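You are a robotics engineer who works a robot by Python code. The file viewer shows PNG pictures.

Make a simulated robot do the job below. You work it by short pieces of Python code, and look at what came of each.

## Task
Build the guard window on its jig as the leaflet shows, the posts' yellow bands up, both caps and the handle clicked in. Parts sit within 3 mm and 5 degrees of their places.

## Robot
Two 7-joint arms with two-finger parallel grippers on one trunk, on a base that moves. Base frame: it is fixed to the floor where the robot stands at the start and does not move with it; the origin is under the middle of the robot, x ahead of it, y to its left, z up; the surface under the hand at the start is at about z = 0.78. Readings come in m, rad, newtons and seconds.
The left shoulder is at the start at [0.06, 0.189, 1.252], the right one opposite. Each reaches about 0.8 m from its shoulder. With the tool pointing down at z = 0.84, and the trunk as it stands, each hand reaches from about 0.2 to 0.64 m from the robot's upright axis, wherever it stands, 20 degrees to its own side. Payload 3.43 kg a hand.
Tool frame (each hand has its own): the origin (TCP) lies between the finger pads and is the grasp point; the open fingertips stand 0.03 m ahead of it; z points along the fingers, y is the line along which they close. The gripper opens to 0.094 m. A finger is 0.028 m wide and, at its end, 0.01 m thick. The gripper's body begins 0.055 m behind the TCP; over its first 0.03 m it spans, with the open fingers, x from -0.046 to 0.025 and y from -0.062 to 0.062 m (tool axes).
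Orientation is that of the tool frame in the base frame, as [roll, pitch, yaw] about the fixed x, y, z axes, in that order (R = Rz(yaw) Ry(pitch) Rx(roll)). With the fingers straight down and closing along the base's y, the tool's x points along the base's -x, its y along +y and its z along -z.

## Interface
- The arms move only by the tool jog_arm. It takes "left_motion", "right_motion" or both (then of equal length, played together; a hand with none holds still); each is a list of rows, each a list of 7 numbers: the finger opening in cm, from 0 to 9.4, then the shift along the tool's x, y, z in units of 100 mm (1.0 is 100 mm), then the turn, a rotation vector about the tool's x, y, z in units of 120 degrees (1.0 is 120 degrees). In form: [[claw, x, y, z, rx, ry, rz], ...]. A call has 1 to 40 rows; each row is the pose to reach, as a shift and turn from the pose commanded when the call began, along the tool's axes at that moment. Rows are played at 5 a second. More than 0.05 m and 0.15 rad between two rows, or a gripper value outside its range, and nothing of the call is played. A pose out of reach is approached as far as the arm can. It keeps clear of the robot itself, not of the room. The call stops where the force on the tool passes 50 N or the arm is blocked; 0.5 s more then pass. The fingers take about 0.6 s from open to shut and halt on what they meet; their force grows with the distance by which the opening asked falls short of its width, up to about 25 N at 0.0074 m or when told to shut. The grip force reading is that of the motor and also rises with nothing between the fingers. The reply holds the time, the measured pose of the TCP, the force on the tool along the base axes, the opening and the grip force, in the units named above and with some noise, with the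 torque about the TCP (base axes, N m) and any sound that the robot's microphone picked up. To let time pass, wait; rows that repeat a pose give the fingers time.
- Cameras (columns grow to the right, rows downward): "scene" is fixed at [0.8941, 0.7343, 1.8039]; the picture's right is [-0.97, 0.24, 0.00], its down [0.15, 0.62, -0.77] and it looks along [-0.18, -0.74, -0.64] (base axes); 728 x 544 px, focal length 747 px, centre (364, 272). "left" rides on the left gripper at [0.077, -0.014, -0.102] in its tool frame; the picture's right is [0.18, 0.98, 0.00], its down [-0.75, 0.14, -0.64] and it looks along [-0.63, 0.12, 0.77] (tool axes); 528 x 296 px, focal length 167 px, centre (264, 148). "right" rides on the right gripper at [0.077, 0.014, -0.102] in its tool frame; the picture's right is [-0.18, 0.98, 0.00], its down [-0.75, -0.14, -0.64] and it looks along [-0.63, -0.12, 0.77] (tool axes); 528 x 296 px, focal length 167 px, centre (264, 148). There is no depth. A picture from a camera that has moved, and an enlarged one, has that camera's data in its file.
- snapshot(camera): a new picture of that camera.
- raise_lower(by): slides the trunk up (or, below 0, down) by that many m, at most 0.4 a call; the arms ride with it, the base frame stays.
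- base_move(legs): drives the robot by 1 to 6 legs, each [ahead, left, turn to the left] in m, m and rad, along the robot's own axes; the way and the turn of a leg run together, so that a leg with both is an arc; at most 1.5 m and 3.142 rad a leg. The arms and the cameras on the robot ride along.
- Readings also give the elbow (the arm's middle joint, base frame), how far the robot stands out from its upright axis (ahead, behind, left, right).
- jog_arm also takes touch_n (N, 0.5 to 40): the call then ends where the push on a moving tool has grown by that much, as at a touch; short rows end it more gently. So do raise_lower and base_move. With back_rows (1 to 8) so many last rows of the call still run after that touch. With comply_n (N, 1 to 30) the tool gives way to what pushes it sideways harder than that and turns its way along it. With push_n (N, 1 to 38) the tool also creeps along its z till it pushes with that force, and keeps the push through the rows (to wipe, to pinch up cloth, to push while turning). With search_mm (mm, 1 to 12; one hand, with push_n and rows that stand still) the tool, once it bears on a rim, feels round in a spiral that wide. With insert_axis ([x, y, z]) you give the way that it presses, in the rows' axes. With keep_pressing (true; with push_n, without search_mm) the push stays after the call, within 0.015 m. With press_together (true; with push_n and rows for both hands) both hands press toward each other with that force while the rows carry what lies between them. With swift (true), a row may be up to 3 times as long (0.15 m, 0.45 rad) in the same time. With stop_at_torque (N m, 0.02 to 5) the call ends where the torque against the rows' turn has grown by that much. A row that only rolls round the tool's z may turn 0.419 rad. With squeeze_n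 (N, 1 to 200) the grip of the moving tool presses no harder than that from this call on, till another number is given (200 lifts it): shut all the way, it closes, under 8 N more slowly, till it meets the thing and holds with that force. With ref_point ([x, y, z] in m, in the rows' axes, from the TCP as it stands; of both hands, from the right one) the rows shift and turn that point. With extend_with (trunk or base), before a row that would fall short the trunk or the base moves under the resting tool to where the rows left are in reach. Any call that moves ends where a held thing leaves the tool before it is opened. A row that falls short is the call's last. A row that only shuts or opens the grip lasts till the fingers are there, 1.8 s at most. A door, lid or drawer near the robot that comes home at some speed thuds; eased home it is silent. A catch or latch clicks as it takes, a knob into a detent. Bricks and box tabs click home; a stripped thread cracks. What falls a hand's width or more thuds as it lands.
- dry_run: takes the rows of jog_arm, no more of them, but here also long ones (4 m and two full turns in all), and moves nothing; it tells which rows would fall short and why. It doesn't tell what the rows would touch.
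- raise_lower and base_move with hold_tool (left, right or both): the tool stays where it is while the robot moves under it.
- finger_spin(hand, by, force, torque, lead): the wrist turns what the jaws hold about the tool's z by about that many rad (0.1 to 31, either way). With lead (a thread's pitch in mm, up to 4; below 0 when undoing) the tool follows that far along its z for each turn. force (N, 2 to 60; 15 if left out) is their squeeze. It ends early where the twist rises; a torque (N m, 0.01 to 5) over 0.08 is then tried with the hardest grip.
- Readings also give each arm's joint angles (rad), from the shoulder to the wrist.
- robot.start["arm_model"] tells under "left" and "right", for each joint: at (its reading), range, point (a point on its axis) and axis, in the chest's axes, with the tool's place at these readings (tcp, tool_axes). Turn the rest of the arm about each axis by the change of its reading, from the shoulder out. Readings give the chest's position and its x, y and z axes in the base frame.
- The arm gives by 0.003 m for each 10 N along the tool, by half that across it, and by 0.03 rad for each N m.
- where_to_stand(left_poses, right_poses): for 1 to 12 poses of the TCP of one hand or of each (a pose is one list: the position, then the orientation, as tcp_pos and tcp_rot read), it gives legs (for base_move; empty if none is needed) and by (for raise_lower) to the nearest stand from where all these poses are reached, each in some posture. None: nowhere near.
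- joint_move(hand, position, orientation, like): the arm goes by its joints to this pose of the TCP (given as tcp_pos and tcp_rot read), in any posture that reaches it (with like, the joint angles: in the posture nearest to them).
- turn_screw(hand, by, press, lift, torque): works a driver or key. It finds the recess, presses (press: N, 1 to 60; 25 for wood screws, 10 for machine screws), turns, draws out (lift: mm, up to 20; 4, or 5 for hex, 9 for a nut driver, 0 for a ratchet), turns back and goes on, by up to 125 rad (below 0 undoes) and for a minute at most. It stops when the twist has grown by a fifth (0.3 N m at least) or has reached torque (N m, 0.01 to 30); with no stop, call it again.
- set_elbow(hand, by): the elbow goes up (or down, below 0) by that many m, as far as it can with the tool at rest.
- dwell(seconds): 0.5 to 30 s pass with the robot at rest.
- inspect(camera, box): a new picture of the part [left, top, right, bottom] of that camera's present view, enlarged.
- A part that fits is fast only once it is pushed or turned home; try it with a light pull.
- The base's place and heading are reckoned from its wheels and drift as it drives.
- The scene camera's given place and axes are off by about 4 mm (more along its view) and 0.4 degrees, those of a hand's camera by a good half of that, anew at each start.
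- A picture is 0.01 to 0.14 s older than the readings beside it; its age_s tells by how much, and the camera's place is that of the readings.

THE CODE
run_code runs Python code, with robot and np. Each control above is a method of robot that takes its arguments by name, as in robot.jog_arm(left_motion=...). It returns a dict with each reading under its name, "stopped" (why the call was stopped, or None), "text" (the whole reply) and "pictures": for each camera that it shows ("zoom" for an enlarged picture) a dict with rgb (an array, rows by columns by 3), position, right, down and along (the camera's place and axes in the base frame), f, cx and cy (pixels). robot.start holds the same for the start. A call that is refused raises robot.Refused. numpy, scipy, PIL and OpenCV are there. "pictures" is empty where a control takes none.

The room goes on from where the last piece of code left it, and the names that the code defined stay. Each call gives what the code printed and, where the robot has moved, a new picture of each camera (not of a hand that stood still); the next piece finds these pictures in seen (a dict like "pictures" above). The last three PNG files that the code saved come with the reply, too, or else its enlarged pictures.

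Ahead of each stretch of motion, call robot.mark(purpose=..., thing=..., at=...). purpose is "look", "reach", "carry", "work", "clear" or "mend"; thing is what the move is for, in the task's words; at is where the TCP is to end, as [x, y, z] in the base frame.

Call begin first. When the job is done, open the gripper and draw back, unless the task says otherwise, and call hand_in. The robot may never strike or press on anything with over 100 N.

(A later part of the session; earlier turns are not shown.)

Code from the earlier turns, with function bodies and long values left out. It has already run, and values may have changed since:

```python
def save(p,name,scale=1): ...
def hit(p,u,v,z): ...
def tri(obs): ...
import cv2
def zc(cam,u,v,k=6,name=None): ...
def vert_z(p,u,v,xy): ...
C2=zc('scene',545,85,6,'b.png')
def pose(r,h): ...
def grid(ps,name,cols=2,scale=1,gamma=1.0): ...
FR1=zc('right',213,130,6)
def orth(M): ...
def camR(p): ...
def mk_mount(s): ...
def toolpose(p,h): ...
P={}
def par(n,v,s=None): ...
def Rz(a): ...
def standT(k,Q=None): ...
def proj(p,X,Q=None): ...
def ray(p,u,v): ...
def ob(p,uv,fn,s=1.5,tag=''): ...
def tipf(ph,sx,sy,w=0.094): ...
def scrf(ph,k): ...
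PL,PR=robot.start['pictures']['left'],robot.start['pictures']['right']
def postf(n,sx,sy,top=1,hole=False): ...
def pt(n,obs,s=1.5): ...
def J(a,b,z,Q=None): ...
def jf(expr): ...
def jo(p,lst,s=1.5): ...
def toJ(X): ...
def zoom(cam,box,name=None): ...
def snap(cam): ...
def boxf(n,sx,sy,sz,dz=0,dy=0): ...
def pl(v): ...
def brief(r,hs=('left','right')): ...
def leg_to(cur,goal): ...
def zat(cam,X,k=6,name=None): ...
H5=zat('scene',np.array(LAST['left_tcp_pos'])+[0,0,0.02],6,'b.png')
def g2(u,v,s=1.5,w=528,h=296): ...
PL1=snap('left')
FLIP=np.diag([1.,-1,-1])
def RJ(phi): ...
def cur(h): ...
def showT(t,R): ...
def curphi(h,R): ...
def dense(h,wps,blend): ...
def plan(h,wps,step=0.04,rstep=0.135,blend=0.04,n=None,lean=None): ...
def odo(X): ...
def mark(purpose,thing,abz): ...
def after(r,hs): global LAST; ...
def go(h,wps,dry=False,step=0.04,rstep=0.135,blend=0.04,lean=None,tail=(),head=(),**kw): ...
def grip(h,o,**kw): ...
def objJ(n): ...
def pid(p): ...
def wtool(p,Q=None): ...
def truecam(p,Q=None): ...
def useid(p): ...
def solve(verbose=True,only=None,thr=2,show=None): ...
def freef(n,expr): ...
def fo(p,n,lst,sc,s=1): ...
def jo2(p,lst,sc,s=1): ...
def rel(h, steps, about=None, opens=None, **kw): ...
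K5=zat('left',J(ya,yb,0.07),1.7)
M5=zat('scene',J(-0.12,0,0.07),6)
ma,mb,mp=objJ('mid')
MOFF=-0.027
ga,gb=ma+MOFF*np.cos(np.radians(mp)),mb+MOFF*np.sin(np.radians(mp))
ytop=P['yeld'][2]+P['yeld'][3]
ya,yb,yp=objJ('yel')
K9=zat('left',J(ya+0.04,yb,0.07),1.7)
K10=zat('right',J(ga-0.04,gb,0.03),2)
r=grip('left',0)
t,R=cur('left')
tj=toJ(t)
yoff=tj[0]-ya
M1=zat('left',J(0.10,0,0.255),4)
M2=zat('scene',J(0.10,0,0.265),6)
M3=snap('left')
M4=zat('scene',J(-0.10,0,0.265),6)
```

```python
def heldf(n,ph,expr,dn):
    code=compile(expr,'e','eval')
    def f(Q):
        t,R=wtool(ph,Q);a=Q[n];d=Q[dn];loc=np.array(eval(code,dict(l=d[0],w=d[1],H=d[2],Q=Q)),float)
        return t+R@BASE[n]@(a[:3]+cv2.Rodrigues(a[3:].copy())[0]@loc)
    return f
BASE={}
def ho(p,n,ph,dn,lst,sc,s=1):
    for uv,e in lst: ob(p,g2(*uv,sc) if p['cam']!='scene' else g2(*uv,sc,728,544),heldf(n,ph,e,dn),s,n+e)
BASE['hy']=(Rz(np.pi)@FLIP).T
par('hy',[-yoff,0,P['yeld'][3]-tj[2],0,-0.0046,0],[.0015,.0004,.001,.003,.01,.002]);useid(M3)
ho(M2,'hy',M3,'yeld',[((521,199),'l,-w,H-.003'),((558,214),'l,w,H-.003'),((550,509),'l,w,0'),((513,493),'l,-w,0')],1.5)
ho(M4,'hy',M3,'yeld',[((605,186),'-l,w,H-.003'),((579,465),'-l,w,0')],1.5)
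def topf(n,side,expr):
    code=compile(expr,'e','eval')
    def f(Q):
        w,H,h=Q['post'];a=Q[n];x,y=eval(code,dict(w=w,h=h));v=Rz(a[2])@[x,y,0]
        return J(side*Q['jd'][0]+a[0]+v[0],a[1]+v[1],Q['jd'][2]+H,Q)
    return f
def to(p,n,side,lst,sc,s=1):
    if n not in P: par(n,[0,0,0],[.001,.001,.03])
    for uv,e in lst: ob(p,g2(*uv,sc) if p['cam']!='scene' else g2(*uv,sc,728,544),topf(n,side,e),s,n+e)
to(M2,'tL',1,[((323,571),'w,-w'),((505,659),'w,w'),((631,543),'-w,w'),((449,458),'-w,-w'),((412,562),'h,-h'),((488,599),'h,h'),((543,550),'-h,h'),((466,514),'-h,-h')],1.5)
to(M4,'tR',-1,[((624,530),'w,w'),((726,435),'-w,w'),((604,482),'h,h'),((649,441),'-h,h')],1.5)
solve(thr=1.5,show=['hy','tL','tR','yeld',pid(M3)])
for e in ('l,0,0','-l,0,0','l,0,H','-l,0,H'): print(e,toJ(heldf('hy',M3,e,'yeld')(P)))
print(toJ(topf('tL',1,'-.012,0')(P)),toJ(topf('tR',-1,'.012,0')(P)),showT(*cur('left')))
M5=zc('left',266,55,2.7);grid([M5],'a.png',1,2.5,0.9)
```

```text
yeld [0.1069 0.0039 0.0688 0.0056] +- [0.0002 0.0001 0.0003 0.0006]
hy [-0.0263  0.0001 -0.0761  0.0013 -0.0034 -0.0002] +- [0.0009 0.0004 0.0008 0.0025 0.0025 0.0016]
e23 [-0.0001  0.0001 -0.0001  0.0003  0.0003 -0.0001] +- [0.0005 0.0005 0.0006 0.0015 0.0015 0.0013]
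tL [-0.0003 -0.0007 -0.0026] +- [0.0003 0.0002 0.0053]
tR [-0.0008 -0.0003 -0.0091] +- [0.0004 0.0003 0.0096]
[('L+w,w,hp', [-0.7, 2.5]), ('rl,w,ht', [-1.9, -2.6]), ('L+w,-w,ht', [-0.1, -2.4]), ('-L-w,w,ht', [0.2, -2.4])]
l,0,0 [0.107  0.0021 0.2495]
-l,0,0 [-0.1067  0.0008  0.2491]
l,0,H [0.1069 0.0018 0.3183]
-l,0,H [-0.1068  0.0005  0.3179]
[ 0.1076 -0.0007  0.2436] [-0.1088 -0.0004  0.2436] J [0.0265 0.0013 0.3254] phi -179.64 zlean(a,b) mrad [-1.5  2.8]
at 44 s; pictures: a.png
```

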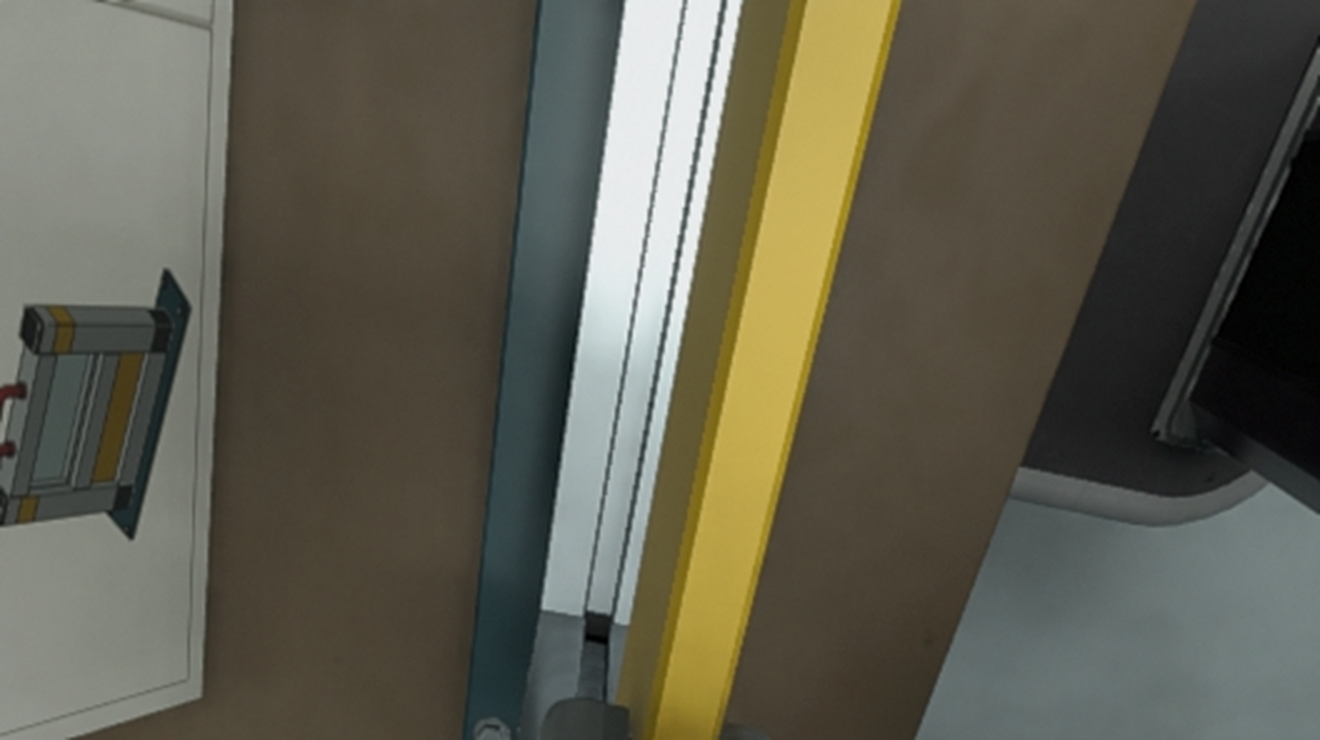

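```python
def ol(p,uv,f1,f2,s=1,tag='line'):
    uv=np.array(uv,float)
    def f(Q):
        o,R=truecam(p,Q);d=R@[(uv[0]-p['cx'])/p['f'],(uv[1]-p['cy'])/p['f'],1];A=f1(Q);e=f2(Q)-A
        w=A-o;dd=d@d;de=d@e;ee=e@e
        return A+e*(de*(d@w)-dd*(e@w))/(dd*ee-de*de)
    ob(p,uv,f,s,tag)
jo2(M5,[((541,610),'rl,-w,ht')],2.5,0.6)
ol(M5,g2(623,2,2.5),jf('rl,-w,ht'),jf('-rl,-w,ht'),0.6)
for uv,e in [((741,2),'-w,0'),((615,704),'-w,0'),((793,2),'-w,H-.003'),((643,738),'-w,H-.003'),((901,2),'w,H-.003'),((722,738),'w,H-.003')]:
    ol(M5,g2(*uv,2.5),heldf('hy',M3,'l,'+e,'yeld'),heldf('hy',M3,'-l,'+e,'yeld'),0.8)
solve(thr=1.5,show=['hy','tL','tR','yeld',pid(M3)])
def align(n,ph,dn,z='0'):
    A=toJ(heldf(n,ph,'l,0,'+z,dn)(P));B=toJ(heldf(n,ph,'-l,0,'+z,dn)(P));T=toJ(heldf(n,ph,'0,0,1+'+z,dn)(P))
    gl=toJ(topf('tL',1,'-.012,0')(P));gr=toJ(topf('tR',-1,'.012,0')(P));c=(A+B)/2;gc=(gl+gr)/2;v=(A-B)/np.linalg.norm(A-B);up=T-c
    rv=np.array([up[1],v[2],(gl[1]-gr[1])/0.216-v[1]]);print('ends',A,B,'grooves',gl,gr,'shift',(gc-c),'turn',rv);return c,gc-c,rv
c,d,rv=align('hy',M3,'yeld')
assert np.abs(d[:2]).max()<0.004
r=rel('left',[(d[0],d[1],-0.001,*rv),(d[0],d[1],-0.002,*rv)],about=c)
M2=zat('scene',J(0.10,0,0.265),6);M3b=snap('left');M4=zat('scene',J(-0.10,0,0.265),6)
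grid([M2],'b.png',1,1.5,0.7);grid([M4],'c.png',1,1.5,0.7)
align('hy',M3b,'yeld')
print(proj(M2,heldf('hy',M3b,'l,w,0','yeld')(P))*1.5,proj(M4,heldf('hy',M3b,'-l,w,0','yeld')(P))*1.5)
```

```text
yeld [0.1069 0.004  0.0687 0.0056] +- [0.0002 0.0001 0.0003 0.0006]
hy [-0.0255  0.0001 -0.0755 -0.0002 -0.0039  0.0005] +- [0.0007 0.0002 0.0007 0.002  0.0024 0.0013]
e23 [-0.0002  0.0004 -0.0001  0.0011  0.0011 -0.0002] +- [0.0004 0.0004 0.0005 0.0013 0.0013 0.0012]
tL [-0.0003 -0.0007 -0.0026] +- [0.0003 0.0002 0.0053]
tR [-0.0009 -0.0002 -0.0091] +- [0.0004 0.0003 0.0096]
[('L+w,w,hp', [-0.7, 2.5]), ('rl,w,ht', [-1.9, -2.6]), ('L+w,-w,ht', [-0.1, -2.4]), ('-L-w,w,ht', [0.2, -2.4])]
ends [0.1079 0.0027 0.2503] [-0.1059  0.0012  0.2498] grooves [ 0.1076 -0.0007  0.2436] [-0.1088 -0.0004  0.2436] shift [-0.0016 -0.0025 -0.0065] turn [-0.0036  0.0023 -0.0083]
t 44.8 stopped: None
  left [0.5714, -0.1894, 1.1037] [-3.137, -0.005, -2.449] F [0.4, 0.0, -1.6] M [0.02, -0.03, 0.02] w 0.0076 24.7 q [-0.452, 0.058, 0.539, 1.997, 0.009, 0.541, 2.009]
   left joints allow a turn about the tool's z of: [4.887, -0.873]
   left J [ 0.025  -0.0018  0.3253] phi 179.89 zlean(a,b) mrad [-7.2 -2.2]
ends [ 0.1058 -0.0019  0.2496] [-0.1079 -0.0016  0.2503] grooves [ 0.1076 -0.0007  0.2436] [-0.1088 -0.0004  0.2436] shift [ 0.0005  0.0013 -0.0063] turn [ 0.0024 -0.0033 -0.0001]
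[534.7603 495.8969] [570.8256 454.9287]
at 45 s; pictures: scene, left, b.png, c.png
```

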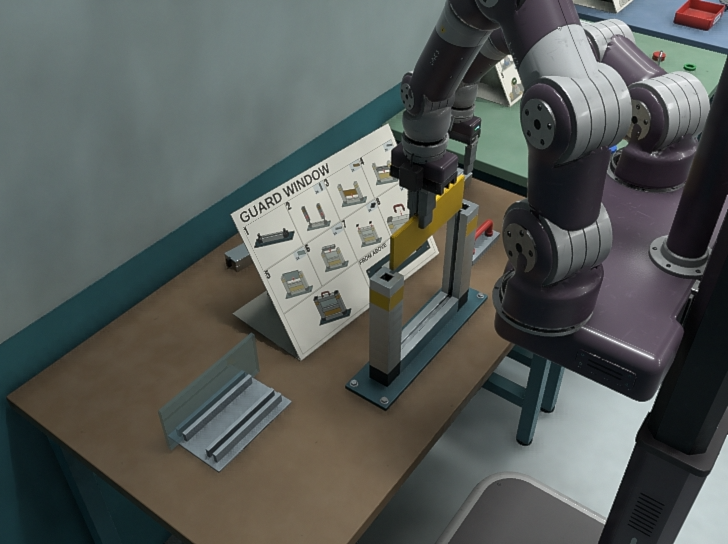

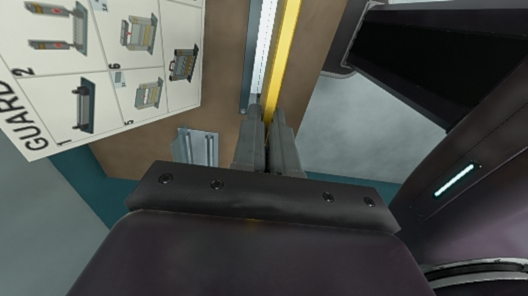

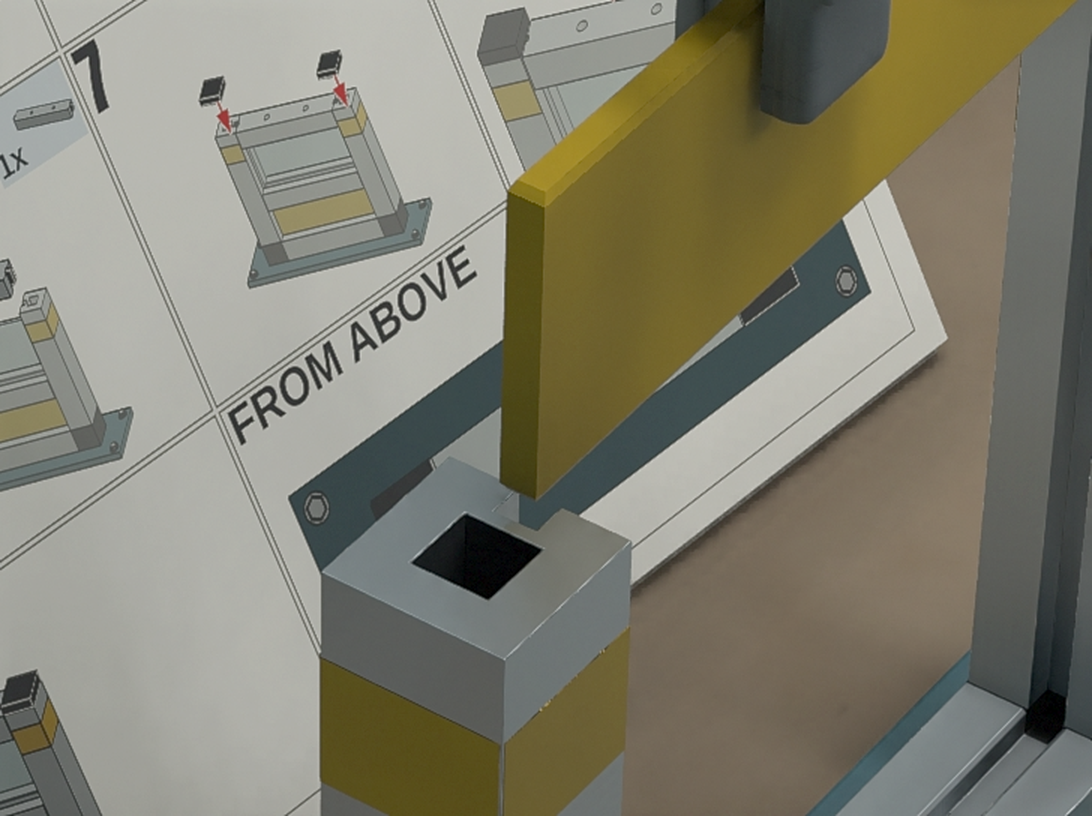

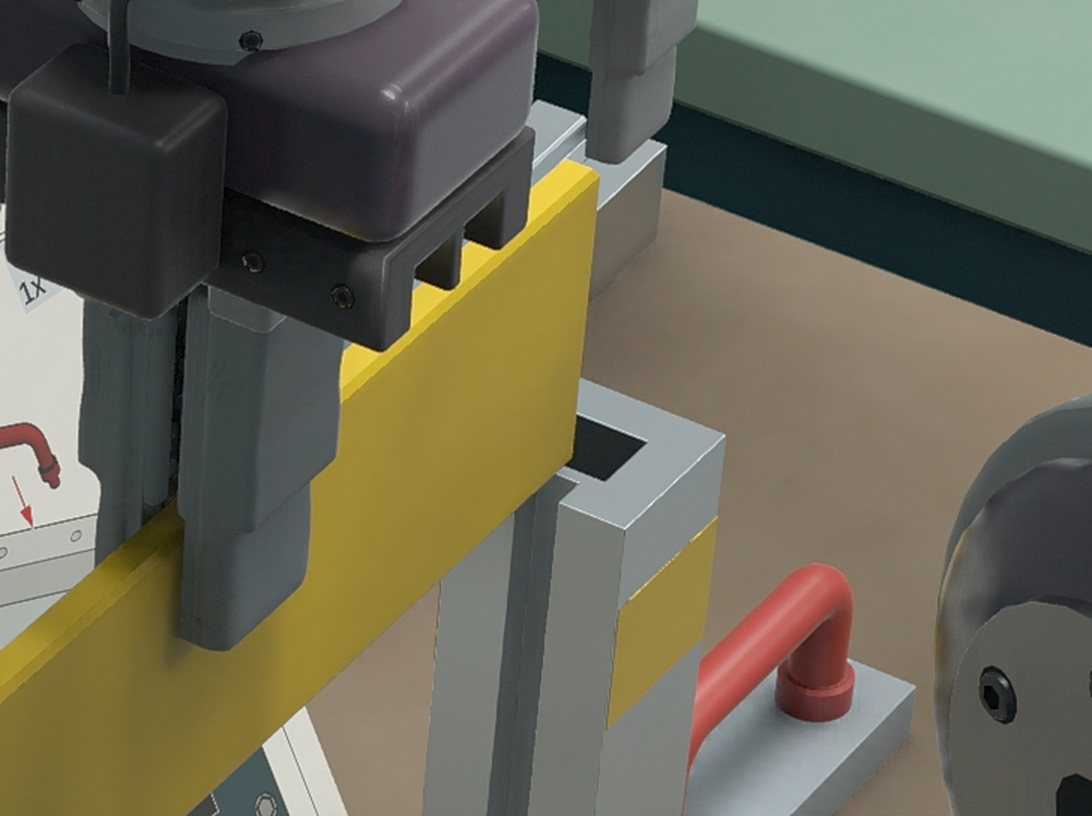

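```python
useid(M3b)
ho(M2,'hy',M3b,'yeld',[((509,193),'l,-w,H-.003'),((546,208),'l,w,H-.003'),((537,499),'l,w,0'),((500,483),'l,-w,0')],1.5)
ho(M4,'hy',M3b,'yeld',[((599,179),'-l,w,H-.003'),((573,457),'-l,w,0')],1.5)
solve(False);c,d,rv=align('hy',M3b,'yeld')
rv=rv*0.5
r=rel('left',[(d[0],d[1],-z,*rv) for z in (0.002,0.004,0.006,0.008,0.011,0.015,0.02,0.025,0.03)],about=c,touch_n=5)
M3c=snap('left');c,d,rv=align('hy',M3c,'yeld')
M2=zat('scene',J(0.10,0,0.25),6);M4=zat('scene',J(-0.10,0,0.25),6);grid([M2,M4],'b.png',2,1,0.7)
```

```text
ends [ 0.1058 -0.0014  0.2489] [-0.1079 -0.0013  0.2497] grooves [ 0.1076 -0.0007  0.2436] [-0.1088 -0.0004  0.2436] shift [ 0.0005  0.0009 -0.0057] turn [ 0.0022 -0.0035 -0.0009]
t 47.1 stopped: None
  left [0.5704, -0.1885, 1.0748] [3.141, -0.006, -2.45] F [-0.2, 1.4, -1.6] M [0.14, -0.02, 0.05] w 0.0076 25.1 q [-0.45, 0.115, 0.59, 1.984, 0.01, 0.447, 2.004]
   left joints allow a turn about the tool's z of: [4.887, -0.873]
   left J [ 0.0257 -0.0009  0.2942] phi 179.81 zlean(a,b) mrad [-4.6 -1.1]
ends [ 0.1067 -0.001   0.2185] [-0.107  -0.0004  0.2187] grooves [ 0.1076 -0.0007  0.2436] [-0.1088 -0.0004  0.2436] shift [-0.0005  0.0002  0.025 ] turn [ 0.0013 -0.0009  0.001 ]
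at 47 s; pictures: scene, left, b.png
```

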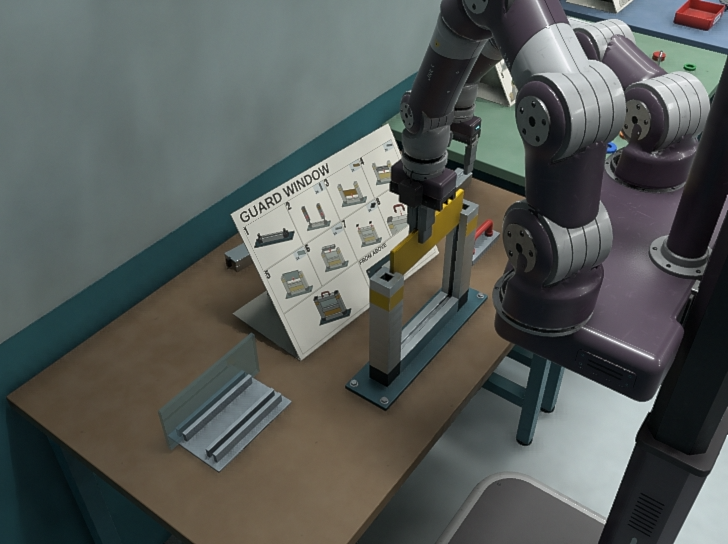

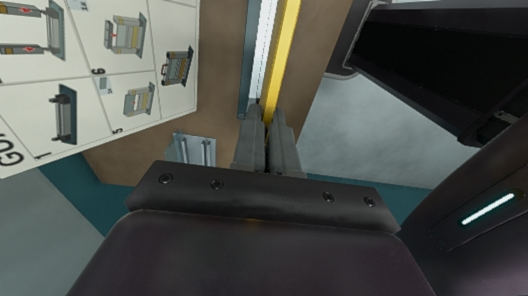

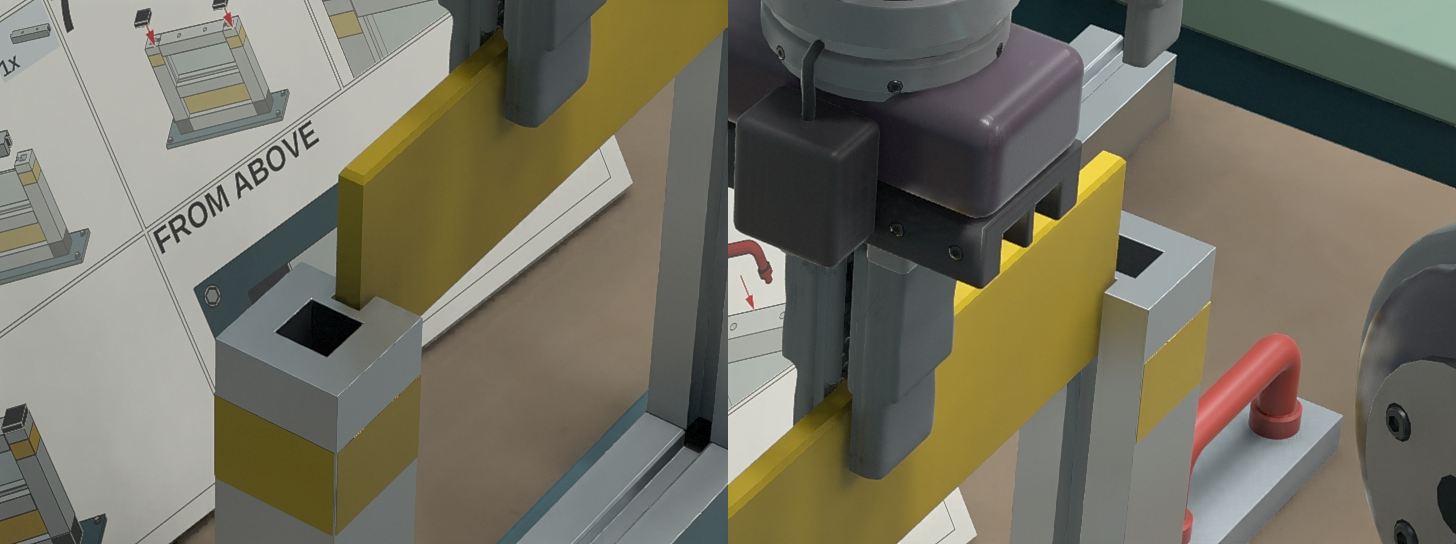

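```python
zs=list(np.arange(0.02,0.161,0.02))+[0.17,0.174,0.178,0.181,0.184,0.187,0.190,0.193]
r=rel('left',[(0,0.0006*min(1,z/0.1),-z) for z in zs],touch_n=9)
M3c=snap('left');c,d,rv=align('hy',M3c,'yeld')
M2=zat('scene',J(0.0,0,0.08),5);M4=zat('scene',J(0,0,0.22),5);grid([M2,M4],'b.png',2,1,0.7)
```

```text
t 55.4 stopped: stopped in row 14 (left hand): the force on the tool changed by as much as was asked; the commanded pose now lies on the row's line, as far along as the tool got
  left [0.5725, -0.1882, 0.8932] [3.14, -0.004, -2.45] F [2.8, 3.4, -0.4] M [0.16, -0.06, 0.04] w 0.0076 25.1 q [-0.452, 0.613, 0.82, 1.67, 0.073, 0.037, 1.943]
   left joints allow a turn about the tool's z of: [6.283, -3.84] | stopped in row 14 (left hand): the force on the tool changed by as much as was asked; the commanded pose now lies on the row's line, as far along as the tool got
   left J [ 0.0258 -0.0014  0.1146] phi 179.85 zlean(a,b) mrad [-0.3  2.1]
ends [ 0.1071 -0.0012  0.0392] [-0.1066 -0.0008  0.0385] grooves [ 0.1076 -0.0007  0.2436] [-0.1088 -0.0004  0.2436] shift [-0.0009  0.0004  0.2047] turn [-0.0018  0.0034  0.0002]
at 55 s; pictures: scene, left, b.png
```

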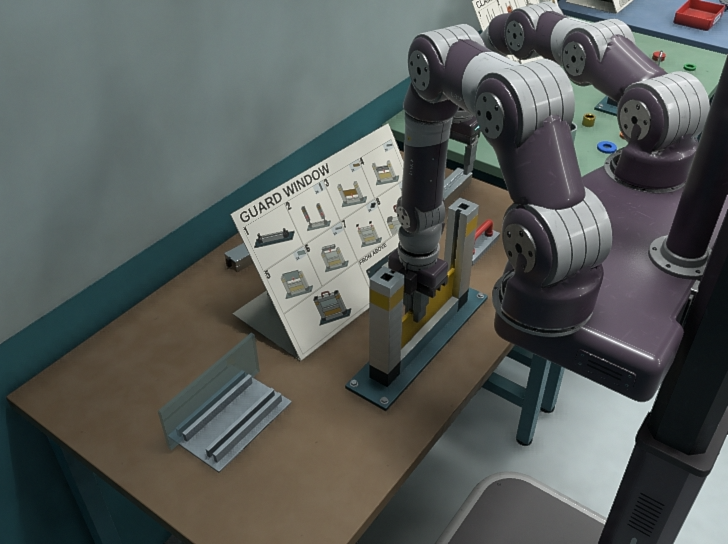

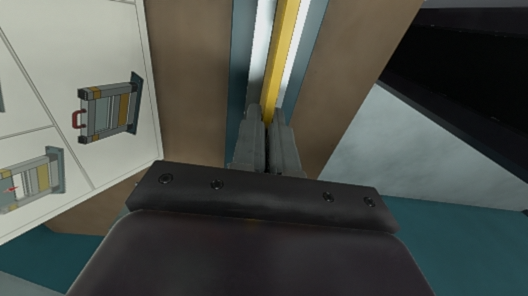

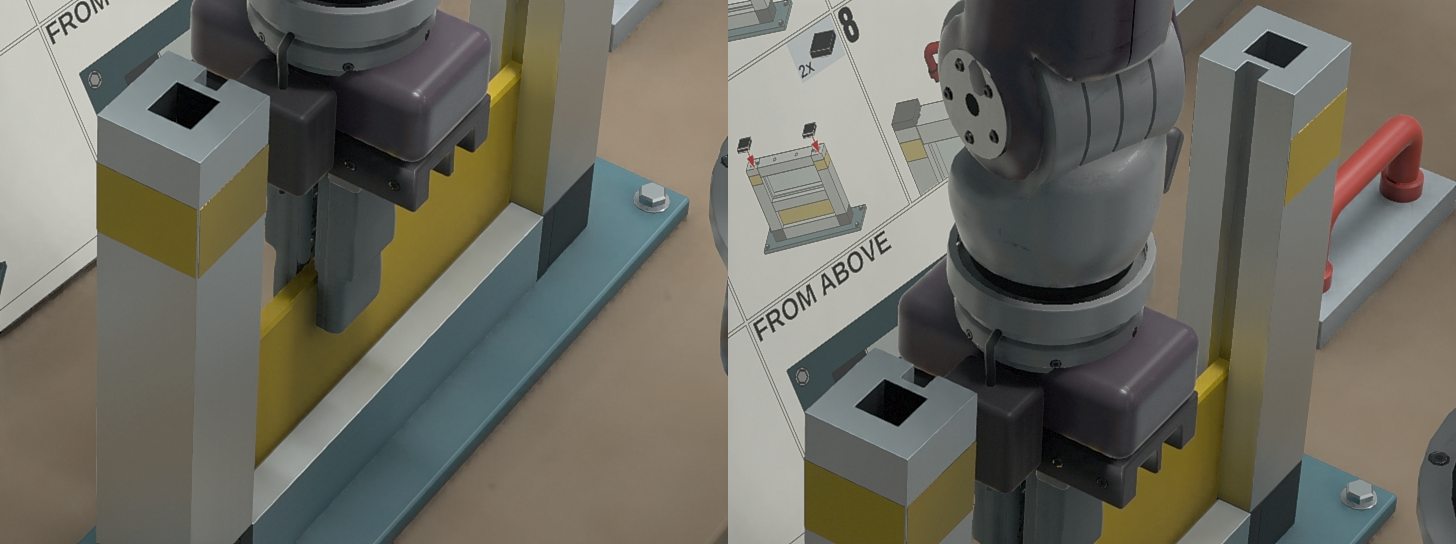

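```python
mark('clear','yellow panel',(0.29,-0.05,0.30))
go('left',[(0.026,-0.001,0.31,180,3.0),(0.29,-0.05,0.30,180,3.0)],head=(2.6,2.6),blend=0.04)
Y1=zat('scene',J(0.0,0,0.08),5.5);grid([Y1],'b.png',1,1.5,0.7)
ob(K10,g2(489,973,2),boxf('mid',-1,1,1),0.6,'m');ob(K10,g2(604,955,2),boxf('mid',-1,-1,1),0.6,'m')
ol(K10,g2(392,594,2),boxf('mid',-1,1,1),boxf('mid',1,1,1),0.6);ol(K10,g2(561,594,2),boxf('mid',-1,-1,1),boxf('mid',1,-1,1),0.6)
CAP_b=zc('right',414,70,4.5)
solve(thr=1.5,show=['mid','midd',pid(K10)])
ma,mb,mp=objJ('mid');print(ma,mb,mp)
ga,gb=ma+MOFF*np.cos(np.radians(mp)),mb+MOFF*np.sin(np.radians(mp))
mark('reach','mid rail',(ga,gb,0.036))
go('right',[(ga,gb,0.036,mp,5.8)],step=0.022)
K12=snap('right');K13=zat('scene',J(ma,mb,0.03),6);grid([K12],'a.png',1,2,0.8);grid([K13],'c.png',1,1.5,0.8)
```

```text
15 rows
t 59.1 stopped: None
  left [0.8052, -0.0564, 1.0802] [-3.139, -0.004, -2.449] F [-0.2, -0.3, -0.8] M [0.0, 0.01, 0.0] w 0.0295 0.0 q [0.4, 0.197, 0.593, 1.782, 0.014, 0.565, 1.152]
   left joints allow a turn about the tool's z of: [4.189, -1.745]
   left J [ 0.289  -0.0495  0.3001] phi 179.88 zlean(a,b) mrad [-5.  -2.1]
mid [ 0.3565 -0.6392  0.7163] +- [0.0007 0.0007 0.0023]
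midd [0.0985 0.0198 0.0292 0.    ] +- [0.0003 0.0001 0.0004 0.0001]
e21 [ 0.0001  0.0001 -0.0001  0.0001 -0.0002 -0.0002] +- [0.0005 0.0005 0.0005 0.0015 0.0015 0.0014]
[('L+w,w,hp', [-0.7, 2.5]), ('rl,w,ht', [-1.8, -2.6]), ('L+w,-w,ht', [-0.1, -2.4]), ('-L-w,w,ht', [0.2, -2.4]), ('line', [-1.2, -0.3])]
-0.4271447435463246 -0.21134956799495935 1.3516645957447302
5 rows
t 60.7 stopped: None
  right [0.3395, -0.6552, 0.815] [3.141, -0.004, 0.721] F [-0.4, 0.3, 0.6] M [0.01, 0.01, 0.0] w 0.0587 0.1 q [0.454, 1.655, 0.049, 0.632, 0.005, 0.806, 1.093]
   right joints allow a turn about the tool's z of: [1.92, -4.014]
   right J [-0.4523 -0.2119  0.0347] phi 1.43 zlean(a,b) mrad [ 3.3 -1. ]
at 61 s; pictures: scene, right, left, b.png, a.png, c.png
```

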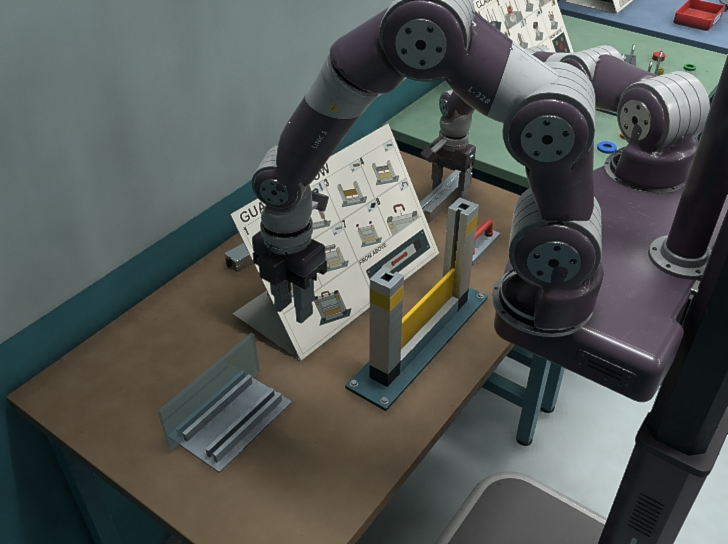

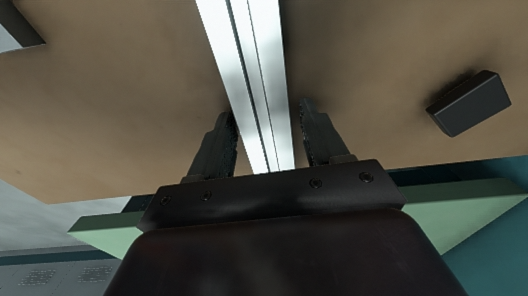

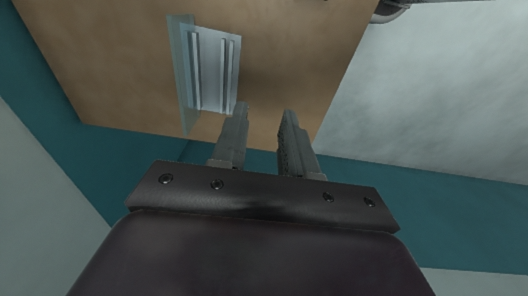

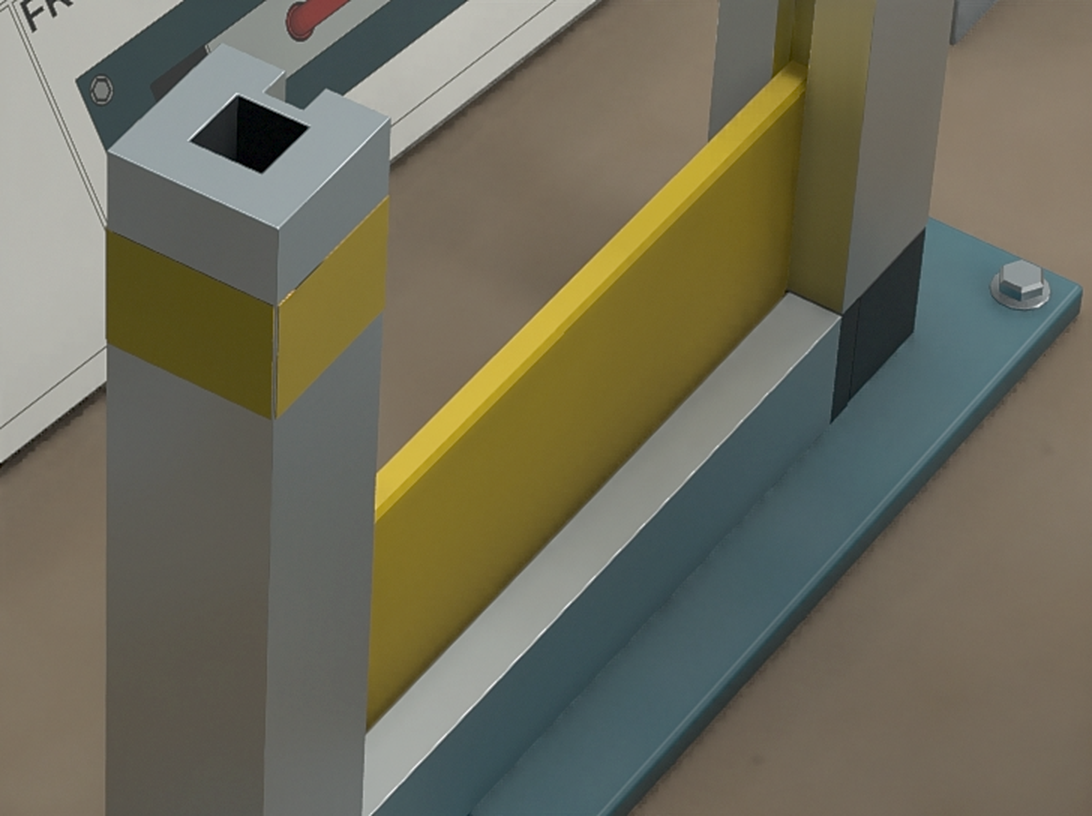

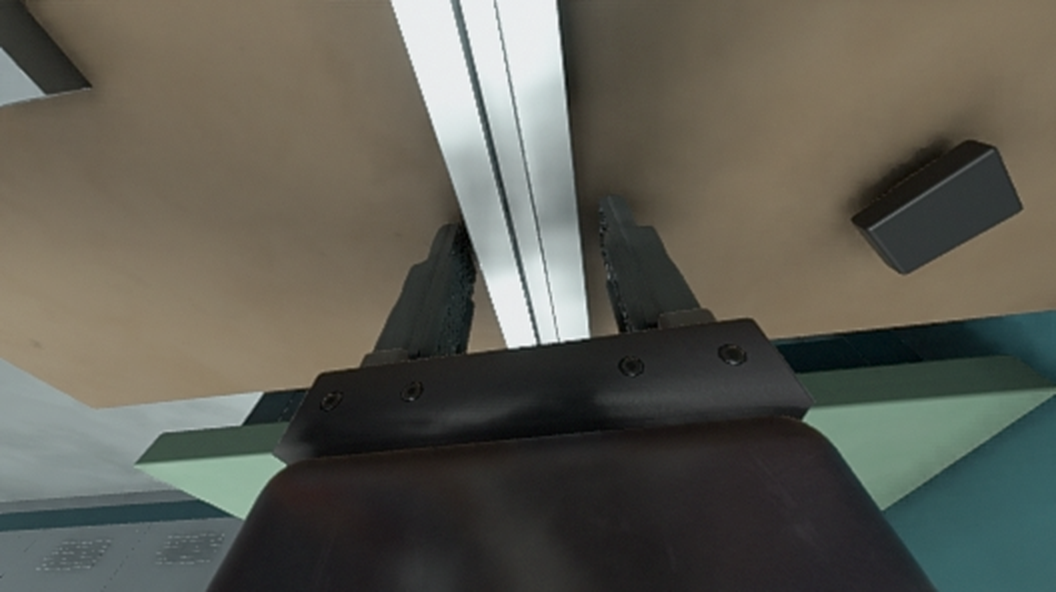

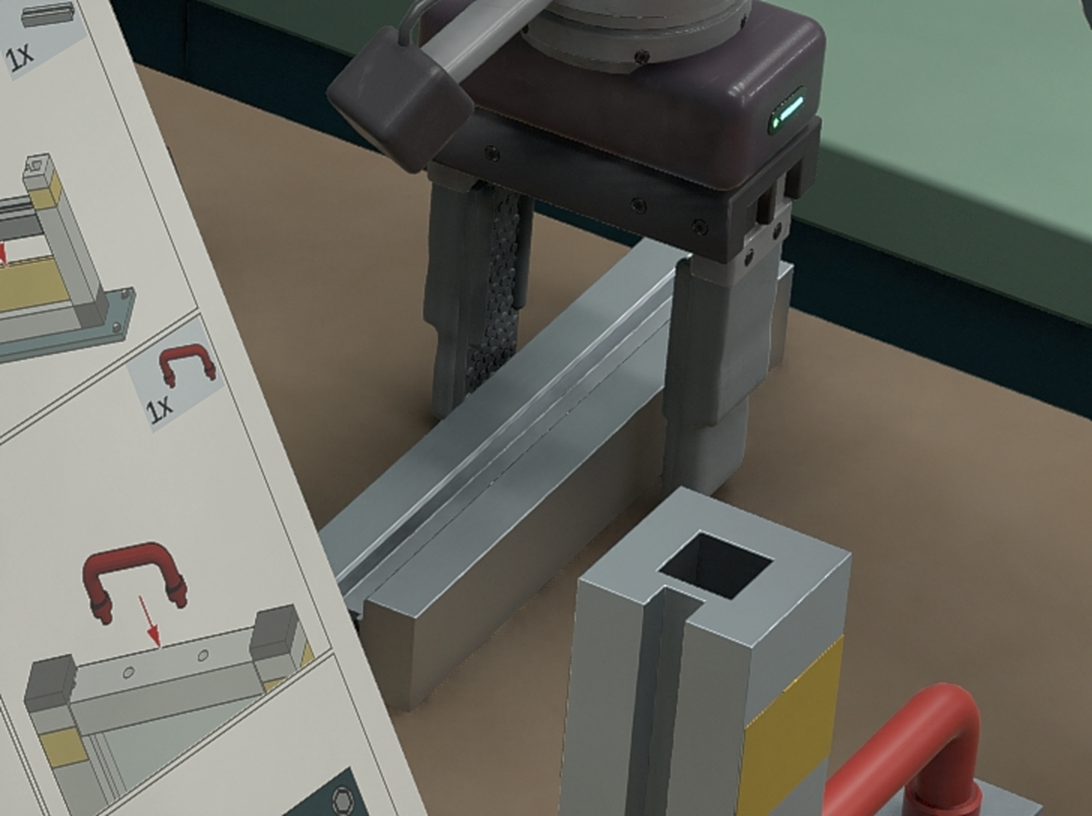

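```python
t,R=wtool(PR);o,d=ray(FR1,215,158);o=R.T@(o-t);d=R.T@d;print('rib end',o+d*(0.012-o[0])/d[0])
for uv in [(377,521),(803,92)]:
    o,d=ray(Y1,uv[0]/1.5,uv[1]/1.5);oj=toJ(o);dj=toJ(o+d)-oj;print('yellow chamfer edge',oj+dj*(0.0035-oj[1])/dj[1])
CAP_c=zc('right',468,103,4)
to(K13,'tR2',-1,[((579,581),'w,-w'),((751,649),'w,w'),((852,553),'-w,w'),((681,486),'-w,-w'),((658,571),'h,-h'),((733,600),'h,h'),((775,561),'-h,h'),((700,531),'-h,-h')],1.5)
to(Y1,'tL2',1,[((108,152),'w,-w'),((278,229),'w,w'),((391,119),'-w,w'),((223,43),'-w,-w'),((190,141),'h,-h'),((262,174),'h,h'),((310,127),'-h,h'),((238,94),'-h,-h')],1.5)
for uv,e in [((390,1),1),((506,347),1),((557,1),-1),((590,337),-1)]: ol(K12,g2(*uv,2),boxf('mid',-1,e,1),boxf('mid',1,e,1),0.5)
for uv,k_ in [((492,153),1),((640,205),-1),((700,227),-2)]: ob(K13,g2(*uv,1.5,728,544),scrf(K12,k_),1.2,'scr13')
solve(thr=1.5,show=['mid','midd','tL2','tR2',pid(K12)])
t,R=cur('right');off=R.T@(boxf('mid',0,0,0)(P)-t);print(off,showT(t,R))
assert abs(off[1])<0.002
r=grip('right',0)
assert 0.035<r['right_width']<0.0415
mark('carry','mid rail',(-off[0],0,0.135))
go('right',[(-0.452,-0.205,0.13),(-0.38,-0.03,0.315,0.5),(-0.09,0,0.305,0),(-off[0],0,0.286,0)],blend=[0.04,0.06,0.03],lean='keep')
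M2=zat('scene',J(0.10,0,0.26),6);M3=snap('right');M4=zat('scene',J(-0.09,0,0.27),6);M5=zc('right',262,88,1.7)
grid([M5],'a.png',1,2.5,0.9);grid([M2],'b.png',1,1.5,0.7);grid([M4],'c.png',1,1.5,0.7)
```

```text
rib end [ 0.012  -0.0473  0.0059]
yellow chamfer edge [0.0737 0.0035 0.1051]
yellow chamfer edge [-0.101   0.0035  0.1046]
mid [ 0.3565 -0.6392  0.7155] +- [0.0007 0.0006 0.0022]
midd [0.0985 0.0199 0.0293 0.    ] +- [0.0003 0.0001 0.0004 0.0001]
tR2 [-0.0008 -0.0004  0.0037] +- [0.0003 0.0002 0.0061]
tL2 [-0.0003 -0.0004  0.0179] +- [0.0003 0.0002 0.0057]
e29 [ 0.0001 -0.0006  0.0002  0.0002 -0.      0.0003] +- [0.0004 0.0004 0.0004 0.0015 0.0015 0.0014]
[('L+w,w,hp', [-0.7, 2.5]), ('rl,w,ht', [-1.9, -2.6]), ('L+w,-w,ht', [-0.1, -2.5]), ('-L-w,w,ht', [0.2, -2.5]), ('line', [-1.2, -0.3])]
[ 0.0254 -0.0006  0.0351] J [-0.4525 -0.2126  0.0351] phi 1.46 zlean(a,b) mrad [ 3.5 -0.8]
t 61.6 stopped: None
  right [0.3387, -0.6557, 0.8145] [3.141, -0.004, 0.723] F [0.5, 1.0, 1.1] M [-0.16, 0.16, -0.04] w 0.0396 24.5 q [0.456, 1.658, 0.047, 0.628, 0.005, 0.808, 1.089]
   right joints allow a turn about the tool's z of: [1.92, -4.014]
   right J [-0.4533 -0.2123  0.0345] phi 1.58 zlean(a,b) mrad [3.8 0.6]
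20 rows
t 66.2 stopped: None
  right [0.5352, -0.2194, 1.0667] [3.14, -0.002, 0.688] F [0.6, 0.6, -2.0] M [-0.08, 0.05, -0.02] w 0.0396 24.9 q [-0.634, 0.29, 0.466, 1.913, 0.002, 0.471, 2.215]
   right joints allow a turn about the tool's z of: [0.698, -5.236]
   right J [-0.0228 -0.0022  0.2863] phi -0.37 zlean(a,b) mrad [1.5 0.5]
at 66 s; pictures: scene, right, a.png, b.png, c.png
```

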